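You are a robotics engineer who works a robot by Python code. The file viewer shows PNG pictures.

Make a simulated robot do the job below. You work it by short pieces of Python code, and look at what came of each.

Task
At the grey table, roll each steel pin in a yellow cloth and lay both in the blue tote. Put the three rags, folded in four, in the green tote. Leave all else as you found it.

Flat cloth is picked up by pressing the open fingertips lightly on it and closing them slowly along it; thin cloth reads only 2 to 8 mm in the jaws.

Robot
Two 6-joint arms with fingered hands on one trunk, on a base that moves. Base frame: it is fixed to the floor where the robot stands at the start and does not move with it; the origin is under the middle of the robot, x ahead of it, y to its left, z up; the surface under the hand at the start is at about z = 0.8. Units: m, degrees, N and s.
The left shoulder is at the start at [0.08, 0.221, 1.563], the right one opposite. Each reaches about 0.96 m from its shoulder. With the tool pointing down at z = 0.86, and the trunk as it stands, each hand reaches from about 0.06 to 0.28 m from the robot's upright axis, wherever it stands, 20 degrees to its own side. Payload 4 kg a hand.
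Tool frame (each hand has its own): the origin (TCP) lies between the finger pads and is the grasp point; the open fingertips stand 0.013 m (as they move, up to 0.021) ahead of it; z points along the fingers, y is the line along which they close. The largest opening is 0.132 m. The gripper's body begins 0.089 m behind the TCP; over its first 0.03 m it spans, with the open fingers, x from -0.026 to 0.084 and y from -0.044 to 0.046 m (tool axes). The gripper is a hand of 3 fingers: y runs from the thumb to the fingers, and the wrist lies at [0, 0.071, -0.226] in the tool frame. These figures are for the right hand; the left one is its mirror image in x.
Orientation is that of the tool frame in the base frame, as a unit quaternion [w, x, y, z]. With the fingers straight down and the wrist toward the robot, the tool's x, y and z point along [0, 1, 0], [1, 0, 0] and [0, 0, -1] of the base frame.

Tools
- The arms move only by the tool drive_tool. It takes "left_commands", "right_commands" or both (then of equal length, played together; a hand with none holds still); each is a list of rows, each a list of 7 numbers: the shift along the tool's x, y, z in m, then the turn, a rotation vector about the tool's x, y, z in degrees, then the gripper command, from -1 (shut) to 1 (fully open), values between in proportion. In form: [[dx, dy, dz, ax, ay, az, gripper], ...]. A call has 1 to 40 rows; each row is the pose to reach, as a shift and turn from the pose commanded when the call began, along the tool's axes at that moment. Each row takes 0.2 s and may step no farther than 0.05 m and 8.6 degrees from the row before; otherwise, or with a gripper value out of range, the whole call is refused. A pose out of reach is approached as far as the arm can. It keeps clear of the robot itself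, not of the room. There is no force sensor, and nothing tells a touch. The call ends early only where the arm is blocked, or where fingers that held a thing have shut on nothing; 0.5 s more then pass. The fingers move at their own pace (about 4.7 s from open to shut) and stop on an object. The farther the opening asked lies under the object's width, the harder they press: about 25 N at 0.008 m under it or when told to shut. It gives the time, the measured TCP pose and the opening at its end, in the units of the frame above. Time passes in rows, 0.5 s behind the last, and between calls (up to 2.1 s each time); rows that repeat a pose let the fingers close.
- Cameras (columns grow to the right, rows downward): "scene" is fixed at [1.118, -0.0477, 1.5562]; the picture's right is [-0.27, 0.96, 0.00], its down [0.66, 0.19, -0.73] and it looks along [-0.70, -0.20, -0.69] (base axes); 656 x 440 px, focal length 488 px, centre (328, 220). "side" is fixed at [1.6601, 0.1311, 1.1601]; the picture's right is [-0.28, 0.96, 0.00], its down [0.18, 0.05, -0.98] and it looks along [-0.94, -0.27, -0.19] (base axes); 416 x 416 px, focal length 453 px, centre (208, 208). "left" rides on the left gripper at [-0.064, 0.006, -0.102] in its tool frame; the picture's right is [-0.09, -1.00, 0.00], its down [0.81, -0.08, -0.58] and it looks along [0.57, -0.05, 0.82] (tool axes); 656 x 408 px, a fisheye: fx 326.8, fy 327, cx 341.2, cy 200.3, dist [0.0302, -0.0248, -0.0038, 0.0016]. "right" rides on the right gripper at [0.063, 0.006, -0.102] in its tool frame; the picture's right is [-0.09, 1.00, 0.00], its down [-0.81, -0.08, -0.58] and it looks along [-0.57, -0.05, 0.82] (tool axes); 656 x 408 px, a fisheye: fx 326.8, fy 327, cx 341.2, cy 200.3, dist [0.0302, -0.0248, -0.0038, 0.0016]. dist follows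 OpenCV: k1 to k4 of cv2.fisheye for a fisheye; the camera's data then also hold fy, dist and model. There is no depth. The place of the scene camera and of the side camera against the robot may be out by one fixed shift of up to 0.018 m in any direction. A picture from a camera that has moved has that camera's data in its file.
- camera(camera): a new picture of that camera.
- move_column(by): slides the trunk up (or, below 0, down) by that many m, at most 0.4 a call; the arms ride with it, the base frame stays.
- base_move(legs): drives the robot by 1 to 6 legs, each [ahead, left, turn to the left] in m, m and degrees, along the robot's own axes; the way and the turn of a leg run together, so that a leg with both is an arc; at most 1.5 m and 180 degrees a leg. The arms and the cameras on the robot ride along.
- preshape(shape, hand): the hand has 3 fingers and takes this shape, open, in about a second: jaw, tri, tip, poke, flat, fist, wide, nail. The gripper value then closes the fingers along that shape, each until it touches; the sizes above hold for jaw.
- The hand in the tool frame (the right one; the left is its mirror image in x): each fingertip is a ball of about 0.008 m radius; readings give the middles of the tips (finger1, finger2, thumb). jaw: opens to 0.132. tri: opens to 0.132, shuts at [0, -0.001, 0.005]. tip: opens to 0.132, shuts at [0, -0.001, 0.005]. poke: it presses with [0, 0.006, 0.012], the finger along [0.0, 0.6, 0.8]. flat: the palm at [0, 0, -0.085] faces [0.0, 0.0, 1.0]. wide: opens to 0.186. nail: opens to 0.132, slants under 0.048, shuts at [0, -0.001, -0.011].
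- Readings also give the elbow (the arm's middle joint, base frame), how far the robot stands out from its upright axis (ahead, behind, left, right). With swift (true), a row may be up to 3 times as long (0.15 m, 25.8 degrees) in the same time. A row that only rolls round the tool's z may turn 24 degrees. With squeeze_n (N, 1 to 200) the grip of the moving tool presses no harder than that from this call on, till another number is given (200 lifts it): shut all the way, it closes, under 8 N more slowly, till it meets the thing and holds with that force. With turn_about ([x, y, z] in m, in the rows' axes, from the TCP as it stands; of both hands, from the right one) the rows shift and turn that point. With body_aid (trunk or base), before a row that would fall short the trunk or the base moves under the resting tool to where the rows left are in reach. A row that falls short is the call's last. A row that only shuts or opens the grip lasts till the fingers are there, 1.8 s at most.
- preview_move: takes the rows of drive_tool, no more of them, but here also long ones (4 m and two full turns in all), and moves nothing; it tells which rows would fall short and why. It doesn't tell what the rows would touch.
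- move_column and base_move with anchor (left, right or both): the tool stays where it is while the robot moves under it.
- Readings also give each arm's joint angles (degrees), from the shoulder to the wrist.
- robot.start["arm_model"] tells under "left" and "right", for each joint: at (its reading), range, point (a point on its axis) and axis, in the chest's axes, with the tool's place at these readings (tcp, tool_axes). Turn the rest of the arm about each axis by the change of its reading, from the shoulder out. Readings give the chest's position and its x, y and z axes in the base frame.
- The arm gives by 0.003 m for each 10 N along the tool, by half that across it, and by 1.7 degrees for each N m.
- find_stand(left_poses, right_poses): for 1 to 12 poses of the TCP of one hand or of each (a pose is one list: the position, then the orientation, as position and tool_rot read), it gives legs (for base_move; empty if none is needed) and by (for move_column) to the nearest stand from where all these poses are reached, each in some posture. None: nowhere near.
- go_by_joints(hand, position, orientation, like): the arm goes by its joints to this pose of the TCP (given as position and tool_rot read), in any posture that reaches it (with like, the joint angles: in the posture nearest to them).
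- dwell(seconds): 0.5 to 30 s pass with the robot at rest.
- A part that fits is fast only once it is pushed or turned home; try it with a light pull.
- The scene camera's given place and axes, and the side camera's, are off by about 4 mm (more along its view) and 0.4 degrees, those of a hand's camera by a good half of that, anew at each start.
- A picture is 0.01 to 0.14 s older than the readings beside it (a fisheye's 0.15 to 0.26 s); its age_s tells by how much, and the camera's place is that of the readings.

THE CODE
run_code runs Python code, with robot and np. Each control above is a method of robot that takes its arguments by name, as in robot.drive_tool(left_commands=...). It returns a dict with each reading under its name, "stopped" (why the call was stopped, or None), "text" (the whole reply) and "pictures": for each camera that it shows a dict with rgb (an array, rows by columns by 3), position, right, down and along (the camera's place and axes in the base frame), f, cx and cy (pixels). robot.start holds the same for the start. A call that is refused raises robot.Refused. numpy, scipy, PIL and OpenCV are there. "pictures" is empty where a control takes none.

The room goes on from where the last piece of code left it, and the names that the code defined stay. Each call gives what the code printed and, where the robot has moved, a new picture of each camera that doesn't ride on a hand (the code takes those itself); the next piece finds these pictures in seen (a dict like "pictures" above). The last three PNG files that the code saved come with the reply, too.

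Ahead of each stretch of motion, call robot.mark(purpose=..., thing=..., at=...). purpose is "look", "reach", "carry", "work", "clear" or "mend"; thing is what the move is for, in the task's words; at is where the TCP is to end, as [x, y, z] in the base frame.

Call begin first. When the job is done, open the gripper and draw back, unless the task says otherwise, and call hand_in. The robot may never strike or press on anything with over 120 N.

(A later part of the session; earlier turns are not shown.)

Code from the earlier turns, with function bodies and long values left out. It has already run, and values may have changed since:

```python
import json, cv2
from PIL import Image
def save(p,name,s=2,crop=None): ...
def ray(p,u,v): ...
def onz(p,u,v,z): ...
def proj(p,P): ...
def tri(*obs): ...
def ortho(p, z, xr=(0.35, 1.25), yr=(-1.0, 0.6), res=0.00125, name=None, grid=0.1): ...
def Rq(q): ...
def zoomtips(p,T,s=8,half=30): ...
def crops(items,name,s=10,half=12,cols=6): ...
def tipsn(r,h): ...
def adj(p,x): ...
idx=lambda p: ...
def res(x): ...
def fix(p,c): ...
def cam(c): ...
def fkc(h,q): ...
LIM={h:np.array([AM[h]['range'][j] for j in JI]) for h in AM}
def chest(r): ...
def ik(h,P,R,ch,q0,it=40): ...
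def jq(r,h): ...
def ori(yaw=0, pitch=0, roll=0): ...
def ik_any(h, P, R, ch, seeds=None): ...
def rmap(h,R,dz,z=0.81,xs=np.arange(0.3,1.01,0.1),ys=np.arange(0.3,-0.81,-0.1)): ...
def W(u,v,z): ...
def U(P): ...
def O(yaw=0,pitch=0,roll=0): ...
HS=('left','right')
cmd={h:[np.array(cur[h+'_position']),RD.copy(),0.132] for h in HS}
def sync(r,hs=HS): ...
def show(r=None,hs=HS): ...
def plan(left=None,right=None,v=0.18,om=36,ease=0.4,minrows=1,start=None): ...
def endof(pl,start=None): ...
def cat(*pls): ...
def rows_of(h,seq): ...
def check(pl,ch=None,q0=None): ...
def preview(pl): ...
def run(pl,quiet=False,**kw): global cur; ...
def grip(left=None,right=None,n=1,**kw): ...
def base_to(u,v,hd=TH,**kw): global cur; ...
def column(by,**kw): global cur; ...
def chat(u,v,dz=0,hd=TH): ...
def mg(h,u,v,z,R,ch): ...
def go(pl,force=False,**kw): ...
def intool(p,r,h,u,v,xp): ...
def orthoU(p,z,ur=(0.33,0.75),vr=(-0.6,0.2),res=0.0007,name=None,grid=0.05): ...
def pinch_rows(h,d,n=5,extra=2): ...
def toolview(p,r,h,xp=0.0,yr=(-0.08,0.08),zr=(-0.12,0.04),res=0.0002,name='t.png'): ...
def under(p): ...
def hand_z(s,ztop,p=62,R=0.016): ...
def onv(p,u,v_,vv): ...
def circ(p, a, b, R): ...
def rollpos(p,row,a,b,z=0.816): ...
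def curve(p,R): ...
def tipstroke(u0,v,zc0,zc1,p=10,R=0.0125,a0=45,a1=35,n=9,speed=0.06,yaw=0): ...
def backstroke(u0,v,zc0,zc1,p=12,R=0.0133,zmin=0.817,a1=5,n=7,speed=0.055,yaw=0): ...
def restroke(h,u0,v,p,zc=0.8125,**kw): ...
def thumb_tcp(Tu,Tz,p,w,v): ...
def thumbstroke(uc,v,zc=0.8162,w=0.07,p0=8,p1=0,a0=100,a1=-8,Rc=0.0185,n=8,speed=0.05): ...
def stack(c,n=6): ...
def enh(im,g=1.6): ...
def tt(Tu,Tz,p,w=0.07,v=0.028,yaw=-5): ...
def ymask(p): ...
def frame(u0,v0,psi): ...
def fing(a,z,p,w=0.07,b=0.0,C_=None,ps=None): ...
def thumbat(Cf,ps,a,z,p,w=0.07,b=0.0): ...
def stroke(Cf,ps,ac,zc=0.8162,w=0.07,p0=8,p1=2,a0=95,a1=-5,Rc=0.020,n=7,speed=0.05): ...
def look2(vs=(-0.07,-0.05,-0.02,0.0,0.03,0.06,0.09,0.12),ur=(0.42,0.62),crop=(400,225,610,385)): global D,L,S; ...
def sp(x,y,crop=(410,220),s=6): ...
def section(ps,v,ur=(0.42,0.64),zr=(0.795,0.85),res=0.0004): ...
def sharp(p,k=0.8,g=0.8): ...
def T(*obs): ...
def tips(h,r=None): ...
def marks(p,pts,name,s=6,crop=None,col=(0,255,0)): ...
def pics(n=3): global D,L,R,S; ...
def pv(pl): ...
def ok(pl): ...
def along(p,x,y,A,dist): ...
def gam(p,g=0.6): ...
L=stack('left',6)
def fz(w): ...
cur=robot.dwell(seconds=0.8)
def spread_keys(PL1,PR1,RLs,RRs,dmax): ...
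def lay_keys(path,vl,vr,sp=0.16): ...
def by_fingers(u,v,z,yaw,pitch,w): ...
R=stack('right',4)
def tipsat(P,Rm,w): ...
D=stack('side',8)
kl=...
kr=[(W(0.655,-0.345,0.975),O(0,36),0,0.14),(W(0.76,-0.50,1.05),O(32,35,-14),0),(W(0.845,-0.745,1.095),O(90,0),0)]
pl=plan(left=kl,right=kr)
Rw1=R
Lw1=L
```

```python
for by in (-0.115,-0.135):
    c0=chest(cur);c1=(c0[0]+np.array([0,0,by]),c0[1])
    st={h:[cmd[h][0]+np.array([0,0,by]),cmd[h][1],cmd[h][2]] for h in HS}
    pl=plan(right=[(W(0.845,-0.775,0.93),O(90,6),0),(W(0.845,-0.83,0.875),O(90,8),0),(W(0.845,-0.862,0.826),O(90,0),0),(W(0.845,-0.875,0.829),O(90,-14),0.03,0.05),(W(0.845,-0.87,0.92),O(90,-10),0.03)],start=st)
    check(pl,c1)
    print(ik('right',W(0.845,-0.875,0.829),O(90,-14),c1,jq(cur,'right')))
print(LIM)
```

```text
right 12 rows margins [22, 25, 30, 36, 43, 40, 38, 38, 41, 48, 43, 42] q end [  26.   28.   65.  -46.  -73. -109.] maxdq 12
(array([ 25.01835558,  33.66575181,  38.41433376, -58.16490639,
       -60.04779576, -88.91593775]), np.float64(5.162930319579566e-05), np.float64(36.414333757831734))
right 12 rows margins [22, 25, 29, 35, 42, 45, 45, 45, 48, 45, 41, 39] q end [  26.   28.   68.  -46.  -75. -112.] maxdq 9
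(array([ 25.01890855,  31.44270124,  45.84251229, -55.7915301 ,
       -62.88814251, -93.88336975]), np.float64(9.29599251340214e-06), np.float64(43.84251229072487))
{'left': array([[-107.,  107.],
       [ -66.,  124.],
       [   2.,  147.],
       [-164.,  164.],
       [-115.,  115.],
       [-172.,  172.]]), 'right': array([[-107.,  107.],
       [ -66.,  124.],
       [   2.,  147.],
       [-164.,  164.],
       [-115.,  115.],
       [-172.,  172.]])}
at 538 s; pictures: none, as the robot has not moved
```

```python
robot.mark(purpose='carry',thing='red rag',at=W(0.845,-0.86,0.827).tolist())
column(-0.11)
Ra=cam('right');La=stack('left',3)
go(plan(right=[(W(0.845,-0.775,0.93),O(90,6),0,0.13),(W(0.845,-0.828,0.875),O(90,8),0,0.13),(W(0.845,-0.86,0.827),O(90,0),0,0.1)]))
pics(3)
save(La,'l.png',2);save(Ra,'r0.png',2);save(R,'r.png',2)
```

```text
t 539.8 stopped None base [0.3008, -0.2602, 9.1] chest z 1.4678
  left uvz [ 0.8403 -0.249   0.9904] err mm [0. 0. 0.] deg [0. 0. 0.] w 0.0338 tips [[-0.0125, 0.0251, 0.0059], [0.0121, 0.026, 0.0056], [0.0001, -0.0273, 0.004]] q [-16.2, -3.6, 0.0, 110.0, 33.6, -59.1, 83.5]
  right uvz [ 0.8445 -0.7443  0.9859] err mm [0. 0. 0.] deg [0. 0. 0.] w 0.0 tips [[0.0121, 0.0026, 0.005], [-0.012, 0.0046, 0.0045], [0.0001, -0.0091, 0.0027]] q [17.1, 23.7, 0.0, 85.0, -38.3, -94.1, -114.3]
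right 11 rows margins [21, 23, 27, 30, 34, 38, 43, 47, 41, 37, 36] q end [  29.   36.   38.  -41.  -60. -101.] maxdq 6
NOTE ["right joints allow a turn about the tool's z of: [20.0, -50.0]"]
t 542.9 stopped None base [0.3008, -0.2602, 9.1] chest z 1.4681
  right uvz [ 0.8458 -0.8602  0.8263] err mm [ 0.8 -0.2 -0.7] deg [-0.1 -0.1  0.3] w 0.0 tips [[0.0121, 0.0026, 0.005], [-0.012, 0.0046, 0.0045], [0.0001, -0.0091, 0.0027]] q [28.4, 35.4, 0.0, 38.6, -41.1, -59.6, -101.2]
at 543 s; pictures: scene, side, l.png, r0.png, r.png
```

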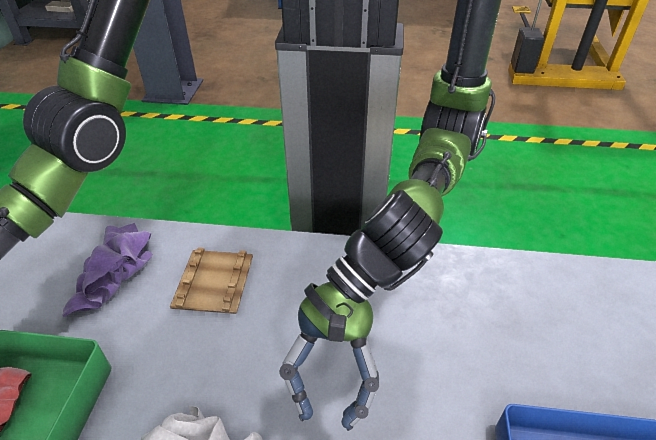

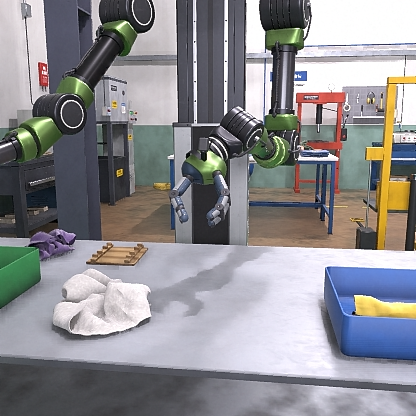

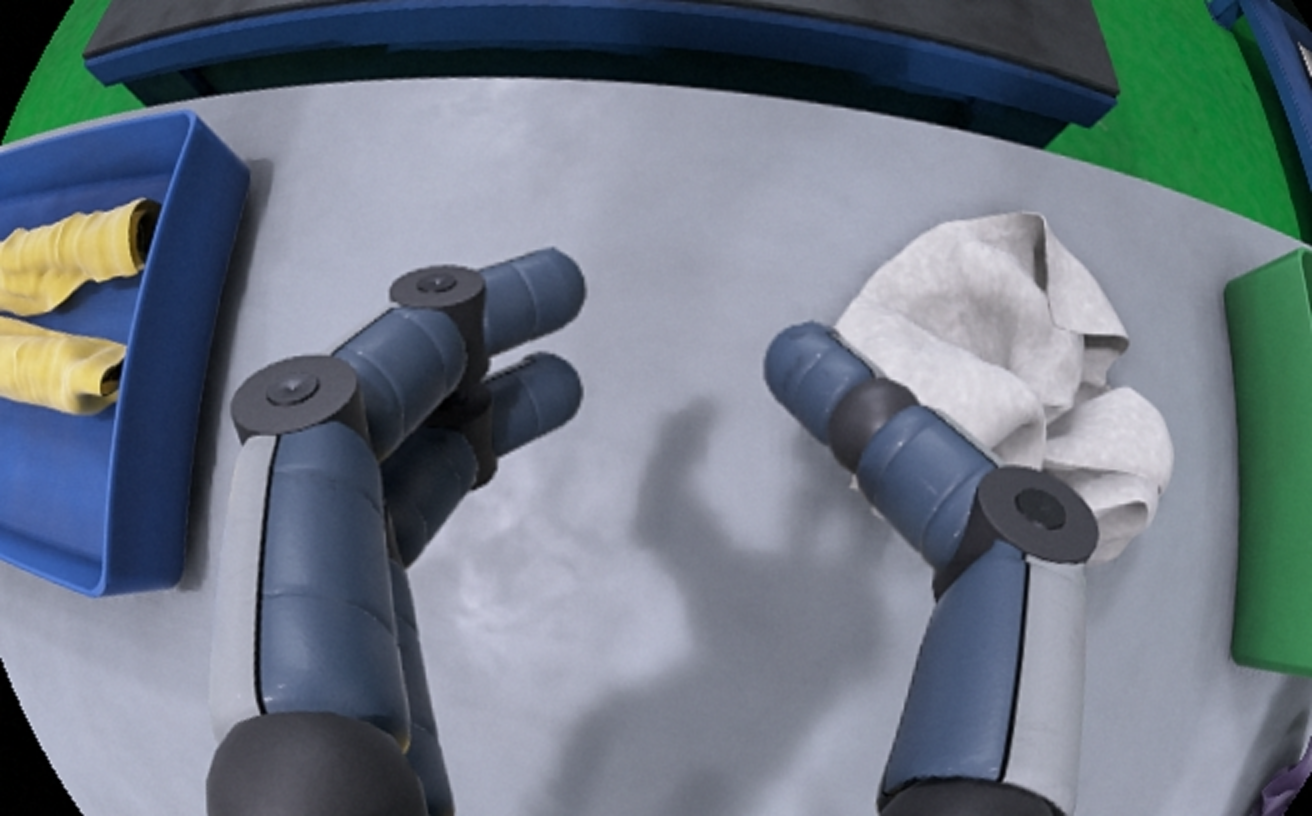

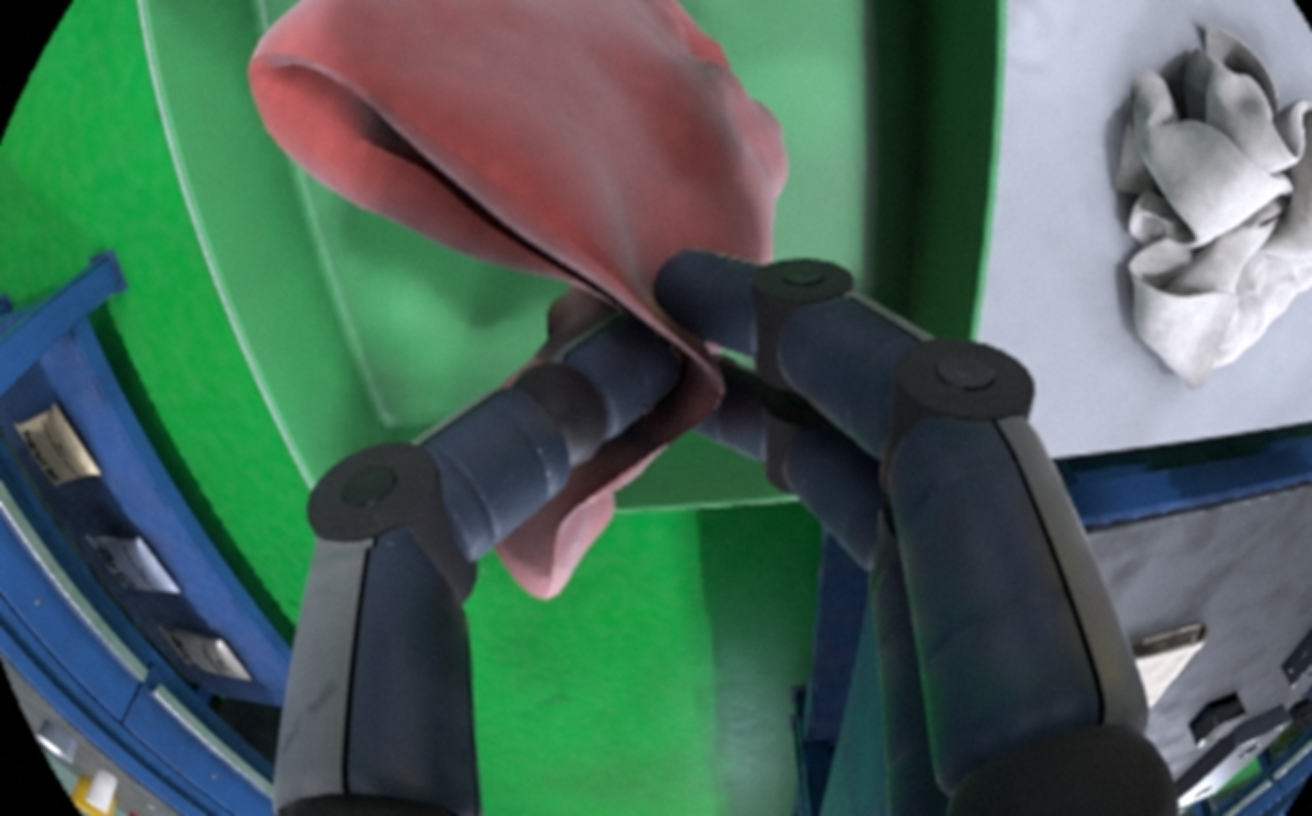

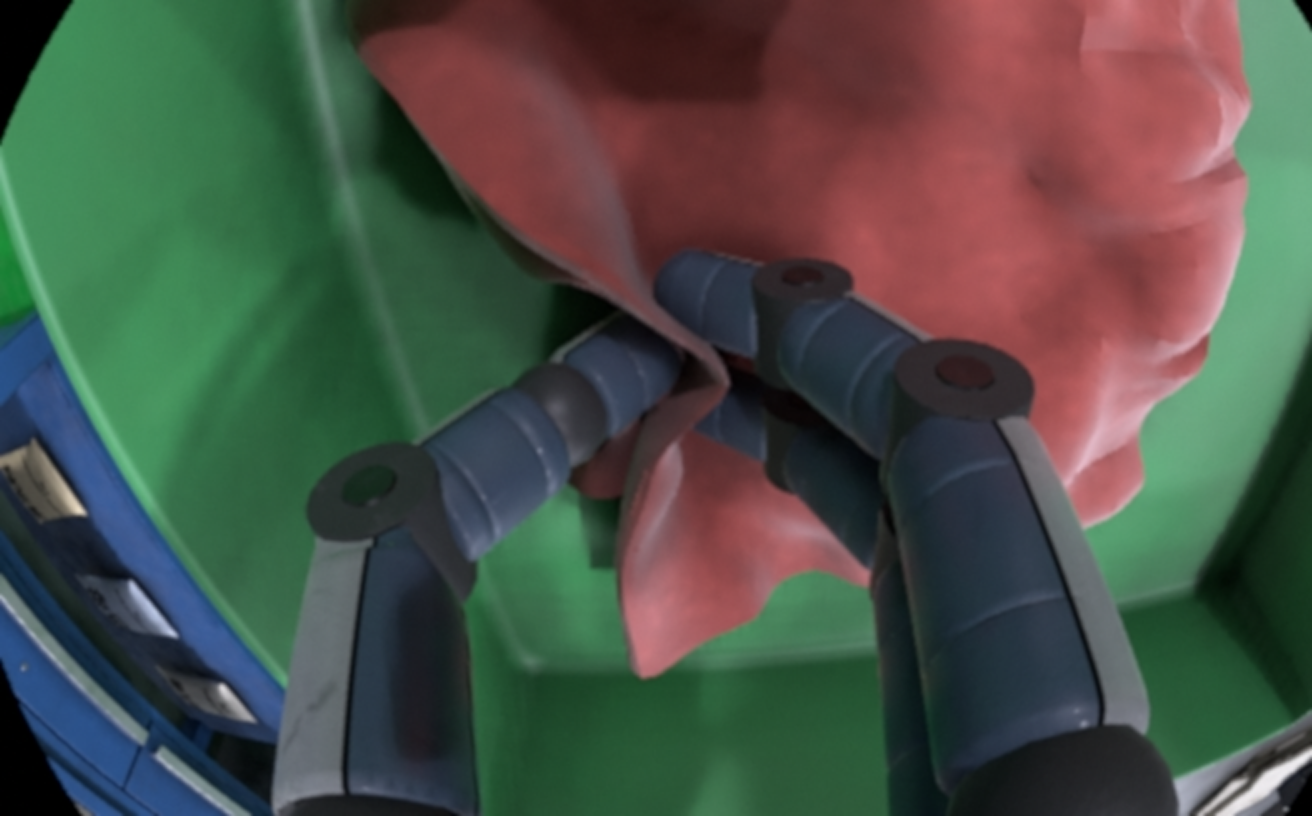

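```python
robot.mark(purpose='clear',thing='red rag',at=W(0.845,-0.86,0.92).tolist())
go(plan(right=[(W(0.845,-0.874,0.830),O(90,-17),0.026,0.03),(W(0.845,-0.878,0.848),O(90,-20),0.026,0.06),(W(0.835,-0.82,0.95),O(90,-8),0.03,0.16)],om=25))
pics(3)
save(R,'r.png',2)
```

```text
right 11 rows margins [36, 36, 37, 36, 36, 40, 48, 46, 40, 35, 33] q end [  22.   24.   77.  -44.  -81. -113.] maxdq 9
NOTE ["right joints allow a turn about the tool's z of: [60.0, -50.0]"]
t 545.7 stopped None base [0.3008, -0.2602, 9.1] chest z 1.468
  right uvz [ 0.8354 -0.8199  0.9488] err mm [ 0.4  0.1 -1.2] deg [-0.   0.  -0.1] w 0.0299 tips [[0.0118, 0.0226, 0.0051], [-0.0125, 0.0224, 0.005], [-0.0001, -0.0234, 0.0034]] q [22.1, 23.5, 0.0, 77.0, -44.3, -81.5, -112.3]
at 546 s; pictures: scene, side, r.png
```

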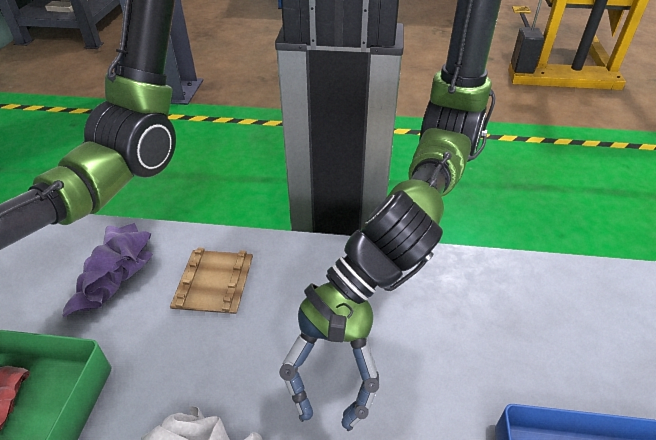

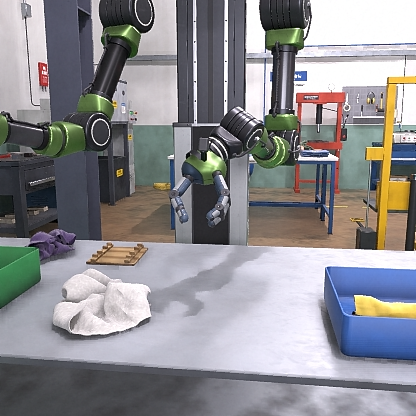

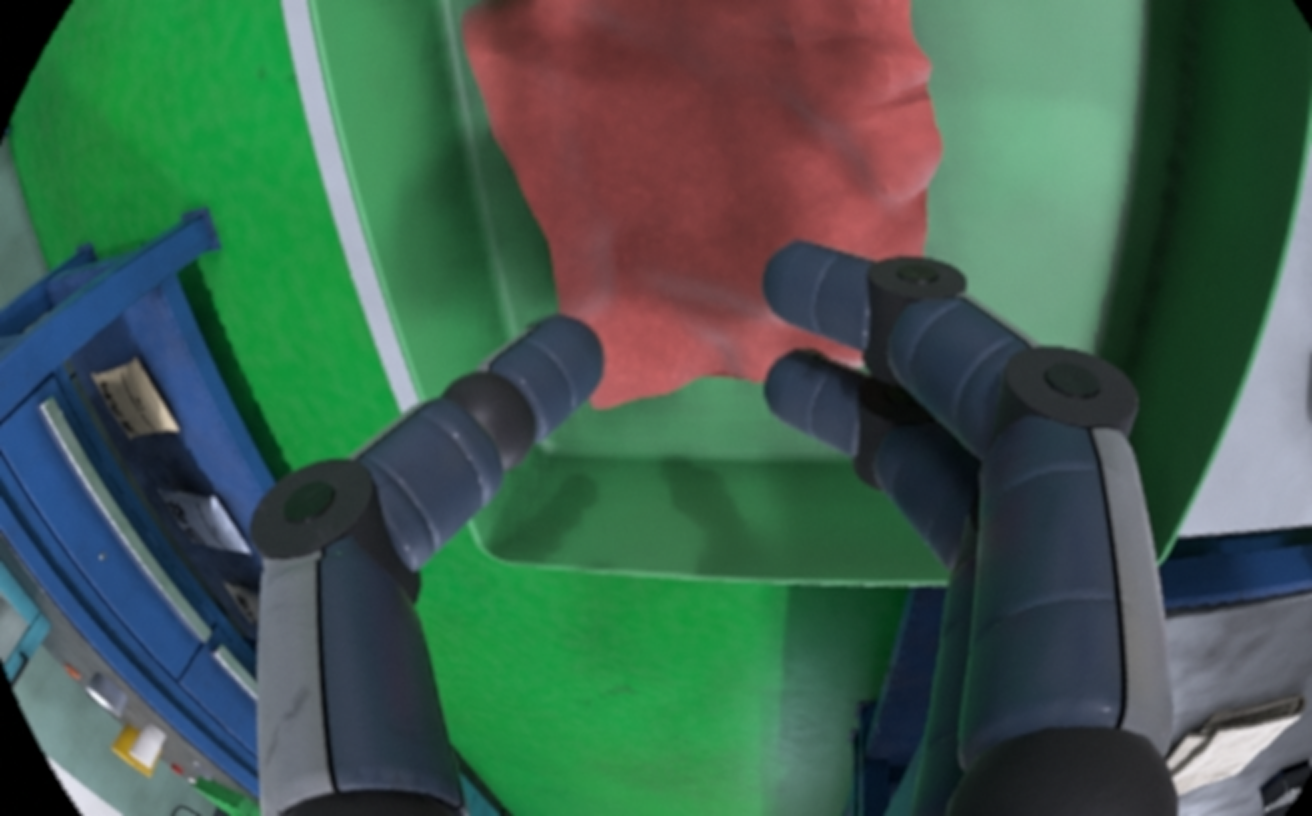

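```python
Rred=R
a=orthoU(dict(Rw1,rgb=gam(Rw1,1.3)),0.825,(0.73,1.03),(-0.6,-0.3),0.0005)
b=orthoU(dict(Ra,rgb=gam(Ra,1.3)),0.825,(0.73,1.03),(-0.6,-0.3),0.0005)
c=orthoU(dict(La,rgb=gam(La,2)),0.825,(0.73,1.03),(-0.6,-0.3),0.0005)
d=orthoU(dict(Lw1,rgb=gam(Lw1,2)),0.825,(0.73,1.03),(-0.6,-0.3),0.0005)
Image.fromarray(np.vstack([np.hstack([a,b]),np.hstack([c,d])])).save('o.png')
S=stack('scene',8)
save(gam(S,1.8),'s.png',8,(130,390,280,440))
T((Rw1,547,2),(Ra,601,13),(S,190,406))
```

```text
[ 0.7759 -0.481   0.81  ] [0.0017 0.0019 0.0034]
at 546 s; pictures: o.png, s.png
```

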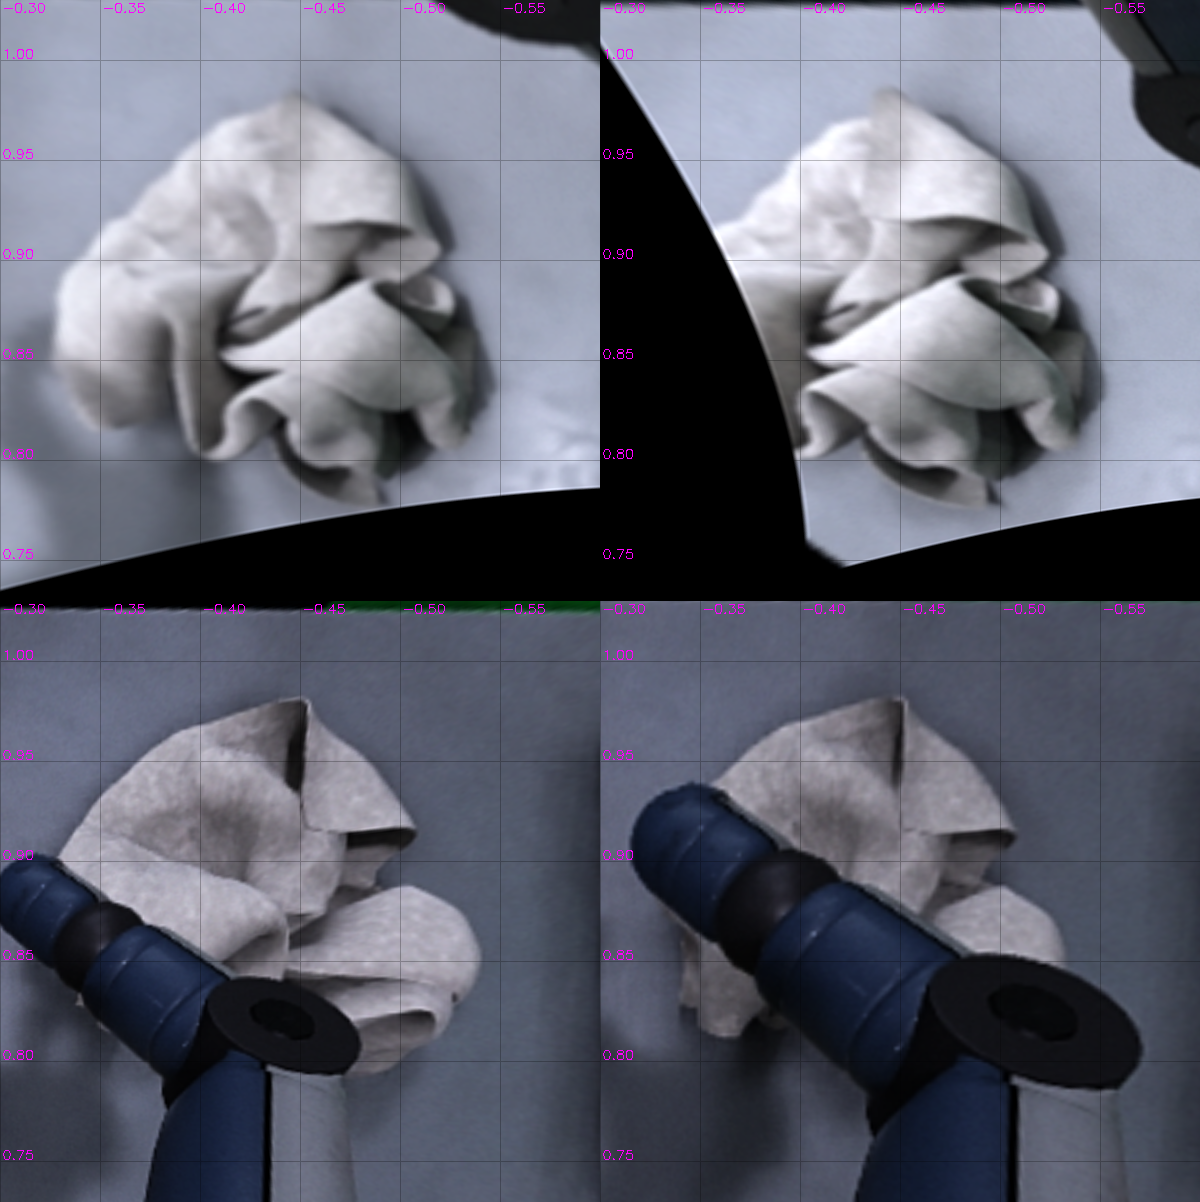

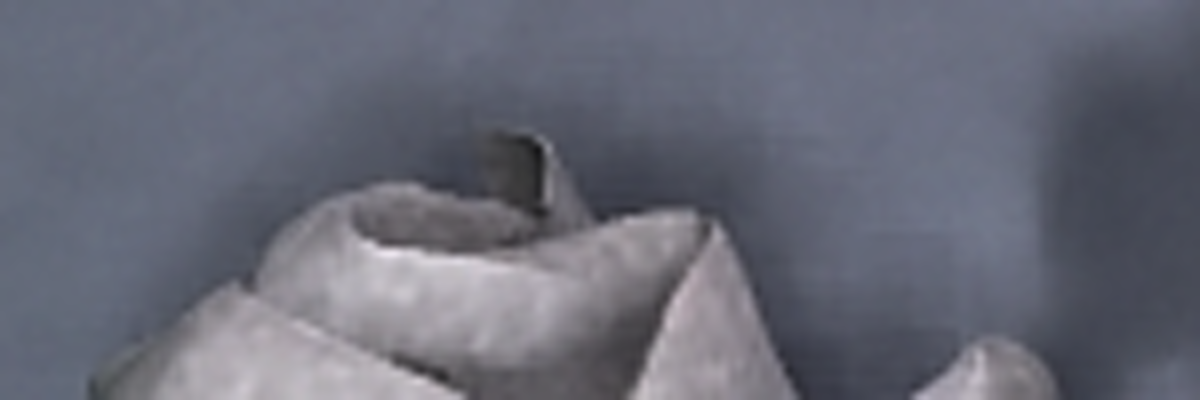

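```python
robot.mark(purpose='reach',thing='white rag',at=W(0.775,-0.485,0.915).tolist())
go(plan(right=[(W(0.80,-0.64,0.96),O(55,12),0.028),(W(0.775,-0.485,0.915),O(15,20),0.028)]))
pics(5)
save(gam(R,1.3),'r.png',2);save(gam(R,1.5),'r2.png',5,(270,0,530,200))
```

```text
right 14 rows margins [31, 26, 19, 12, 6, 1, -2, -6, -9, -11, -11, -11, -10, -9] q end [  -4.    7.   98.   -4. -125.  -12.] maxdq 12
right hand would fall short: row 7, 8, 9, 10, 11, 12, 13, 14 (row 7: joint 5 at its end (1 is at the shoulder); short by 0.015 m and 4.0 degrees; the last pose is in reach with the trunk moved by 0.1 m; with body_aid the robot looks for a place from which the rows are in reach)
right fingertips at the last pose, as now bent (base frame): [[0.857, -0.341, 0.917], [0.866, -0.363, 0.917], [0.821, -0.37, 0.902]]
Traceback (most recent call last):
  File "code222", line 2, in <module>
    go(plan(right=[(W(0.80,-0.64,0.96),O(55,12),0.028),(W(0.775,-0.485,0.915),O(15,20),0.028)]))
    ~~^^^^^^^^^^^^^^^^^^^^^^^^^^^^^^^^^^^^^^^^^^^^^^^^^^^^^^^^^^^^^^^^^^^^^^^^^^^^^^^^^^^^^^^^^^
  File "code13", line 6, in go
    print(pv);raise RuntimeError('preview')
              ^^^^^^^^^^^^^^^^^^^^^^^^^^^^^
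RuntimeError: preview
at 546 s; pictures: scene, side
```

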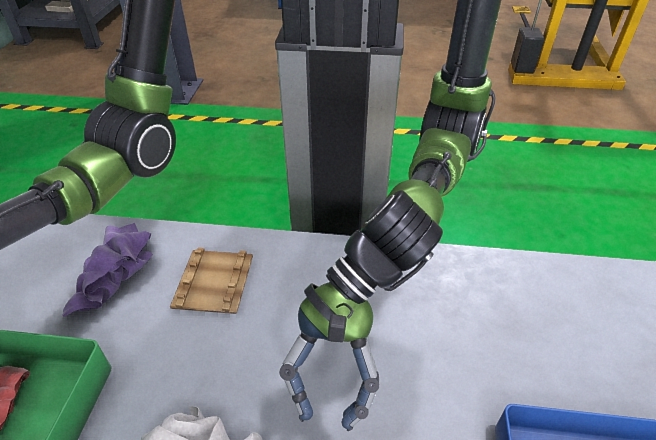

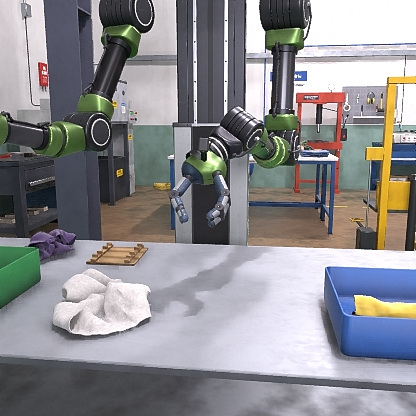

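```python
robot.mark(purpose='reach',thing='white rag',at=W(0.775,-0.485,0.915).tolist())
column(0.11)
print([mg('right',0.78,-0.48,0.82,O(y,p),chest(cur)) for y in (-30,0,30) for p in (0,15,30)])
go(plan(right=[(W(0.80,-0.64,1.01),O(55,20),0.028),(W(0.775,-0.485,0.915),O(12,22),0.028)]))
pics(5)
save(gam(R,1.3),'r.png',2);save(gam(R,1.5),'r2.png',5,(270,0,530,200))
```

```text
t 547.6 stopped None base [0.3008, -0.2602, 9.1] chest z 1.5778
  left uvz [ 0.8398 -0.2488  1.0992] err mm [0. 0. 0.] deg [0. 0. 0.] w 0.0338 tips [[-0.0125, 0.0251, 0.0059], [0.0121, 0.026, 0.0056], [0.0001, -0.0273, 0.004]] q [-16.2, -3.6, 0.0, 109.8, 33.6, -59.0, 83.4]
  right uvz [ 0.8353 -0.8201  1.0583] err mm [0. 0. 0.] deg [0. 0. 0.] w 0.0299 tips [[0.0118, 0.0226, 0.0051], [-0.0125, 0.0224, 0.005], [-0.0001, -0.0234, 0.0034]] q [22.2, 23.5, 0.0, 76.8, -44.3, -81.5, -112.3]
[None, 28, 39, None, 25, 36, None, 26, 37]
right 15 rows margins [32, 28, 22, 18, 14, 11, 9, 7, 6, 5, 5, 6, 7, 9, 10] q end [  -4.    6.   81.   -2. -105.   -8.] maxdq 11
NOTE ["right joints allow a turn about the tool's z of: [170.0, -150.0]"]
t 551.7 stopped None base [0.3008, -0.2602, 9.1] chest z 1.5775
  right uvz [ 0.7741 -0.4856  0.9159] err mm [-0.9 -0.6  0.9] deg [0.1 0.  0.2] w 0.0284 tips [[0.0117, 0.0223, 0.0048], [-0.0123, 0.0214, 0.0052], [0.0002, -0.023, 0.0044]] q [-4.1, 5.4, 0.0, 81.7, -2.3, -104.8, -7.8]
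at 552 s; pictures: scene, side, r.png, r2.png
```

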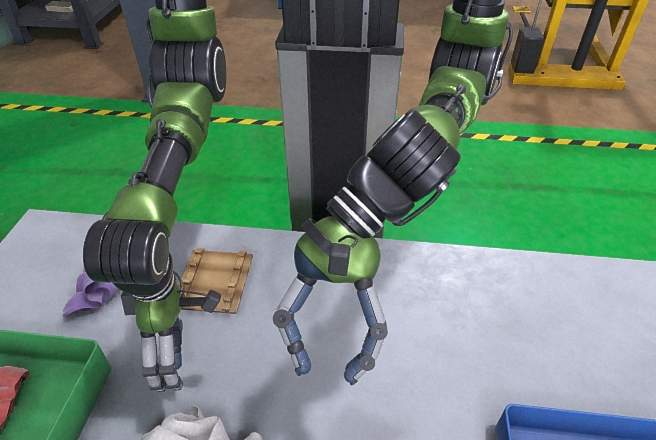

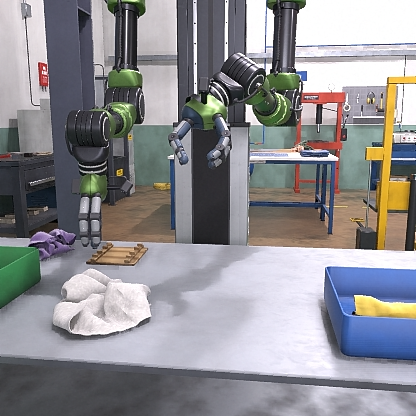

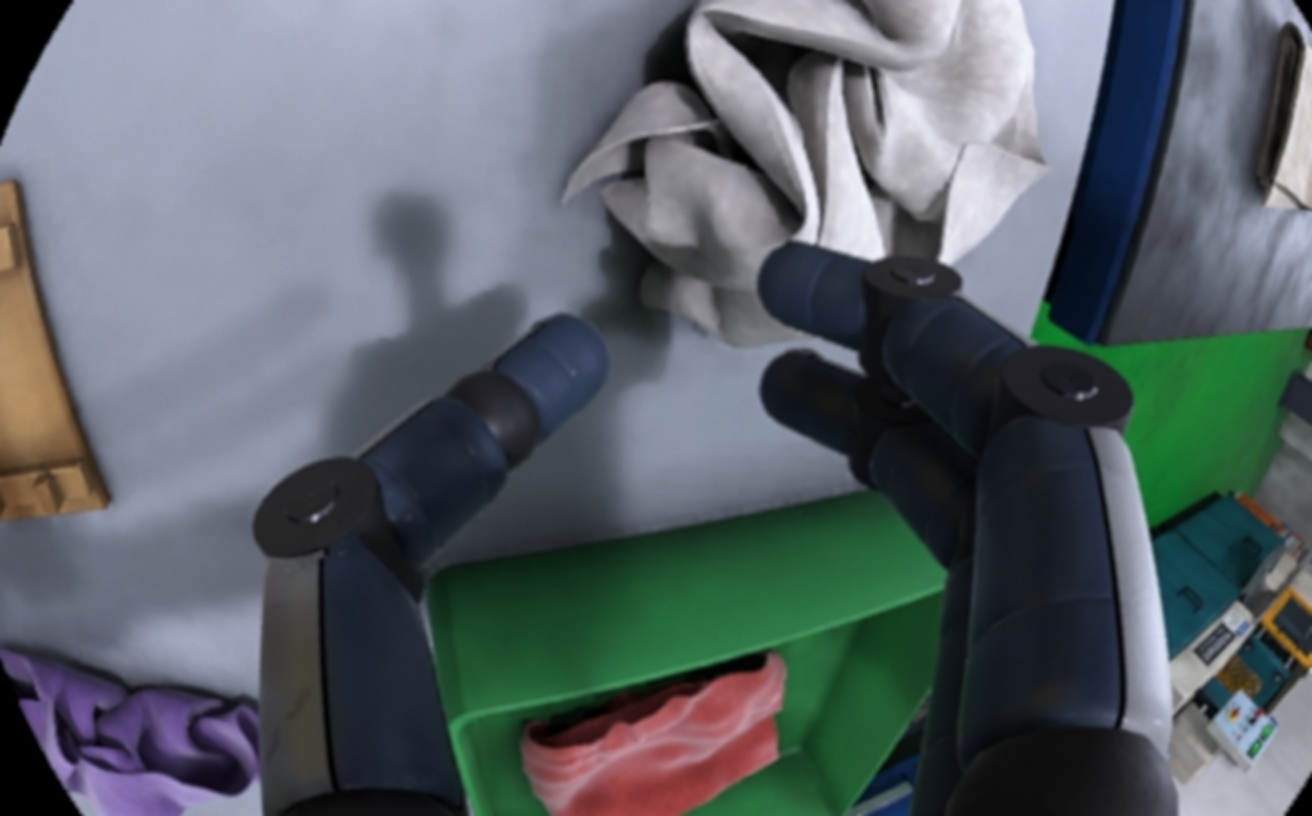

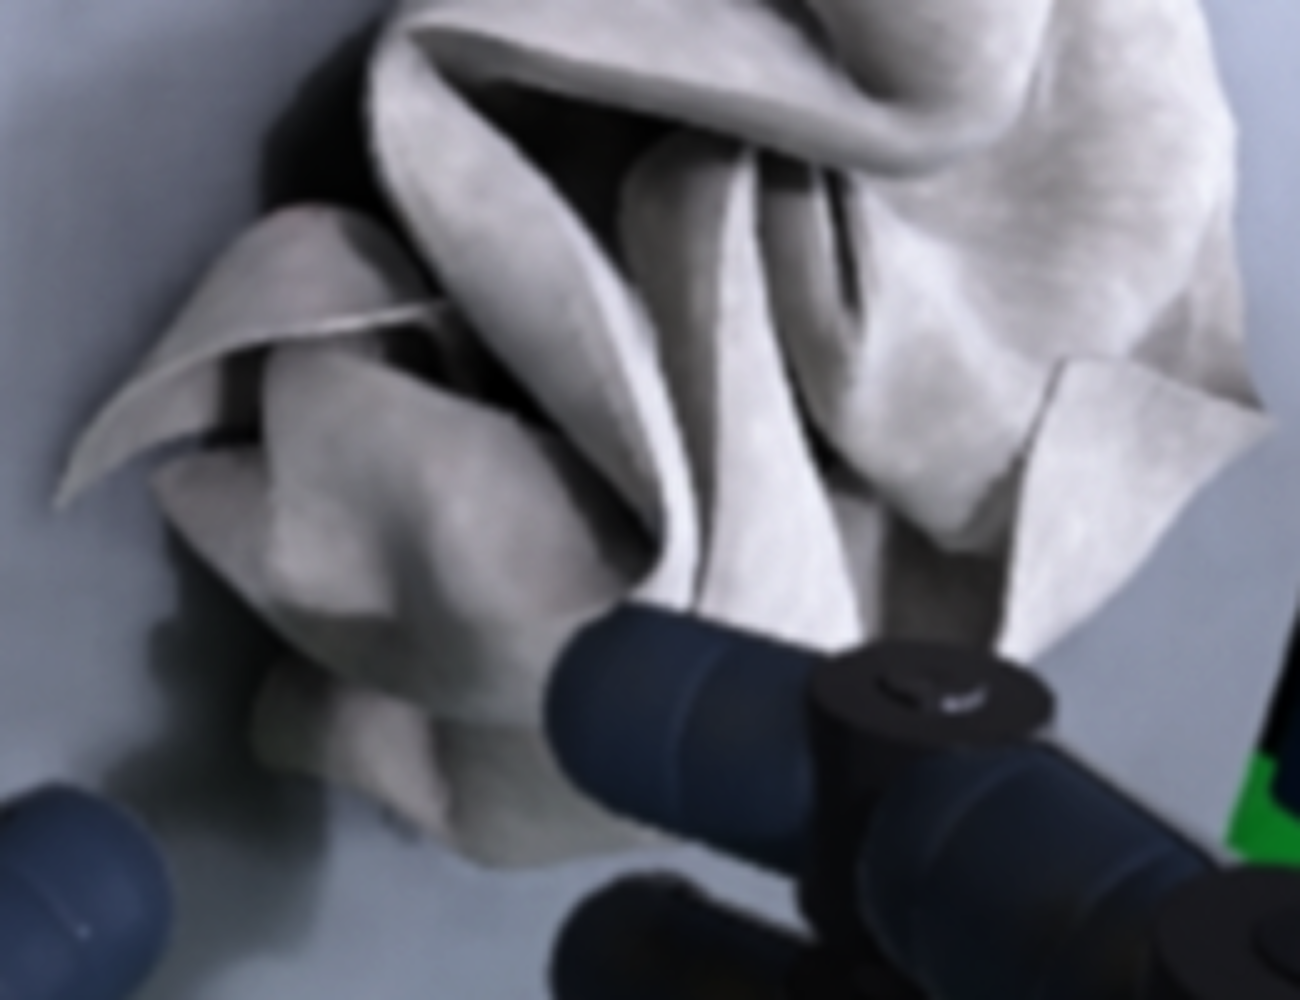

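```python
Rw2=R
tip=T((R,281,101.5),(Rw1,546,2),(Ra,599,13),(S,190,406.5))
# upper hem samples: intersect with curves in other views
hem=[(286,87),(296,77),(308,71),(325,67),(345,63.5)]
ims=[]
for p,crop,s in ((Ra,(575,0,655,70),8),(Rw1,(525,0,605,70),8),(S,(165,390,245,440),8)):
    pts=[]
    im=marks(dict(p,rgb=gam(p,0.9)),[],None,s,crop)
    for hx in hem:
        for z in np.arange(0.80,0.861,0.01):
            q=proj(p,onz(R,*hx,z));cv2.circle(im,(int((q[0]-crop[0])*s),int((q[1]-crop[1])*s)),2 if round(z*100)%2 else 3,(255,0,0) if abs(z-0.8)<1e-6 else (0,255,0),-1)
    ims.append(cv2.copyMakeBorder(im,0,560-im.shape[0],0,0,0))
Image.fromarray(np.vstack([np.hstack(ims[:2]),np.hstack([ims[2],ims[2]*0])])).save('o.png')
for hx in hem: print([U(onz(R,*hx,z))[:2].round(3).tolist() for z in (0.81,0.82,0.83,0.84)])
for px,z in (((300,90),0.8),((312,86),0.8),((301,96),0.805),((323,72),0.82),((325,115),0.83),((323,90),0.83)): print(px,U(onz(R,*px,z)).round(3))
T((R,483,72),(La,527,164),(Rw1,558,108))
```

```text
[ 0.7763 -0.4816  0.8081] [0.0003 0.0015 0.0023 0.0038]
[[0.779, -0.472], [0.776, -0.47], [0.774, -0.468], [0.772, -0.466]]
[[0.785, -0.465], [0.782, -0.464], [0.78, -0.462], [0.777, -0.46]]
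[[0.793, -0.461], [0.79, -0.46], [0.786, -0.458], [0.783, -0.457]]
[[0.804, -0.458], [0.8, -0.457], [0.797, -0.456], [0.793, -0.454]]
[[0.818, -0.455], [0.813, -0.454], [0.809, -0.453], [0.805, -0.452]]
(300, 90) [ 0.791 -0.476  0.8  ]
(312, 86) [ 0.799 -0.473  0.8  ]
(301, 96) [ 0.791 -0.479  0.805]
(323, 72) [ 0.799 -0.46   0.82 ]
(325, 115) [ 0.799 -0.485  0.83 ]
(323, 90) [ 0.797 -0.469  0.83 ]
[ 0.9188 -0.4515  0.8268] [0.0076 0.0039 0.0052]
at 552 s; pictures: o.png
```

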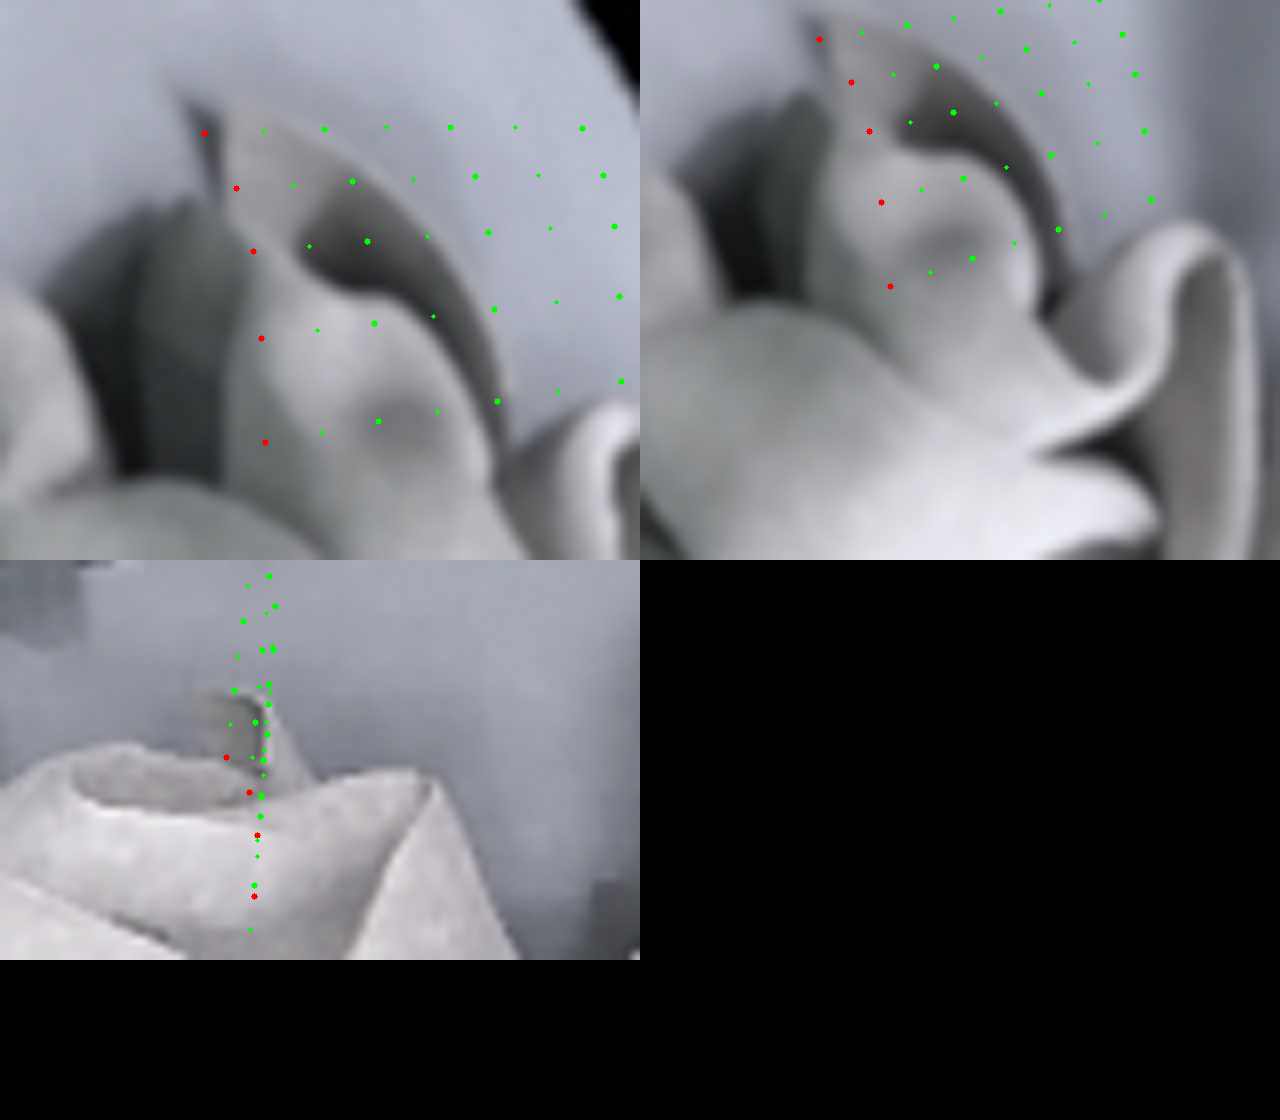

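```python
ch=chest(cur)
for dz in (0,-0.03):
  c=(ch[0]+np.array([0,0,dz]),ch[1])
  for yaw in (110,125):
    for p in (-15,-25,-35):
        row=[]
        for r in (0,-15,-30,-45):
            q,e,m=ik('left',W(0.787,-0.470,0.817),O(yaw,p,r),c,jq(cur,'left'))
            row.append((int(m) if e<1e-3 else None,int(q[2])))
        print(dz,yaw,p,row)
print(U(O(118,-25,-25).T).round(2))
```

```text
0 110 -15 [(None, 18), (None, 20), (None, 19), (None, 2)]
0 110 -25 [(None, 18), (None, 10), (None, 10), (None, -9)]
0 110 -35 [(None, 18), (None, 5), (None, 24), (None, 34)]
0 125 -15 [(None, 21), (None, 9), (None, 15), (None, -10)]
0 125 -25 [(None, 15), (None, 11), (None, 9), (None, 5)]
0 125 -35 [(None, 7), (None, 20), (None, -6), (None, 5)]
-0.03 110 -15 [(None, 12), (32, 34), (28, 30), (None, 27)]
-0.03 110 -25 [(None, 12), (30, 32), (17, 26), (None, 31)]
-0.03 110 -35 [(None, 31), (15, 17), (None, 8), (None, 32)]
-0.03 125 -15 [(28, 30), (-55, 33), (None, 11), (None, 30)]
-0.03 125 -25 [(29, 31), (10, 33), (None, 18), (None, 25)]
-0.03 125 -35 [(18, 20), (-14, 23), (None, 23), (None, 18)]
[[-0.72 -0.58 -0.38]
 [-0.43  0.8  -0.42]
 [ 0.55 -0.14 -0.82]]
at 552 s; pictures: none, as the robot has not moved
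```

```python
Rg=O(-68,18,55);print(U(Rg.T).round(2))
C=W(0.788,-0.470,0.818)
Pg=C-0.005*Rg[:,2]
Ppre=Pg-0.035*Rg[:,2]
print(U(Ppre),[U(t).round(3) for t in tipsat(Pg,Rg,0.02)],U(Pg+Rg@np.array([0,0.071,-0.226])))
pl=plan(right=[(W(0.762,-0.48,0.885),O(-32,26,28),0.022),(Ppre,Rg,0.022)])
robot.mark(purpose='reach',thing='white rag',at=Pg.tolist())
go(pl)
pics(5)
marks(dict(R,rgb=gam(R,1.2)),tipsat(Pg,Rg,0.022)+[W(*tip),C],'r.png',4,(200,20,500,280));save(S,'s.png',4,(60,230,300,440))
```

```text
[[ 0.44  0.45  0.78]
 [ 0.36 -0.88  0.31]
 [ 0.83  0.14 -0.55]]
[ 0.75496393 -0.47570085  0.83982014] [array([ 0.8  , -0.481,  0.833]), array([ 0.79 , -0.492,  0.814]), array([ 0.78 , -0.453,  0.813])] [ 0.62251203 -0.56553049  0.96595154]
right 13 rows margins [10, 12, 15, 18, 22, 26, 30, 36, 42, 48, 53, 57, 58] q end [ 11.  -8.  65.  63. -56.  -9.] maxdq 8
NOTE ["right joints allow a turn about the tool's z of: [100.0, -220.0]"]
t 554.9 stopped None base [0.3008, -0.2602, 9.1] chest z 1.5775
  right uvz [ 0.7545 -0.477   0.8401] err mm [-0.5 -1.3  0.3] deg [-0.3 -0.   0. ] w 0.022 tips [[0.0127, 0.019, 0.005], [-0.0115, 0.0178, 0.0049], [-0.0003, -0.0201, 0.0039]] q [11.2, -8.0, 0.0, 65.7, 62.8, -55.8, -8.5]
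at 555 s; pictures: scene, side, r.png, s.png
```

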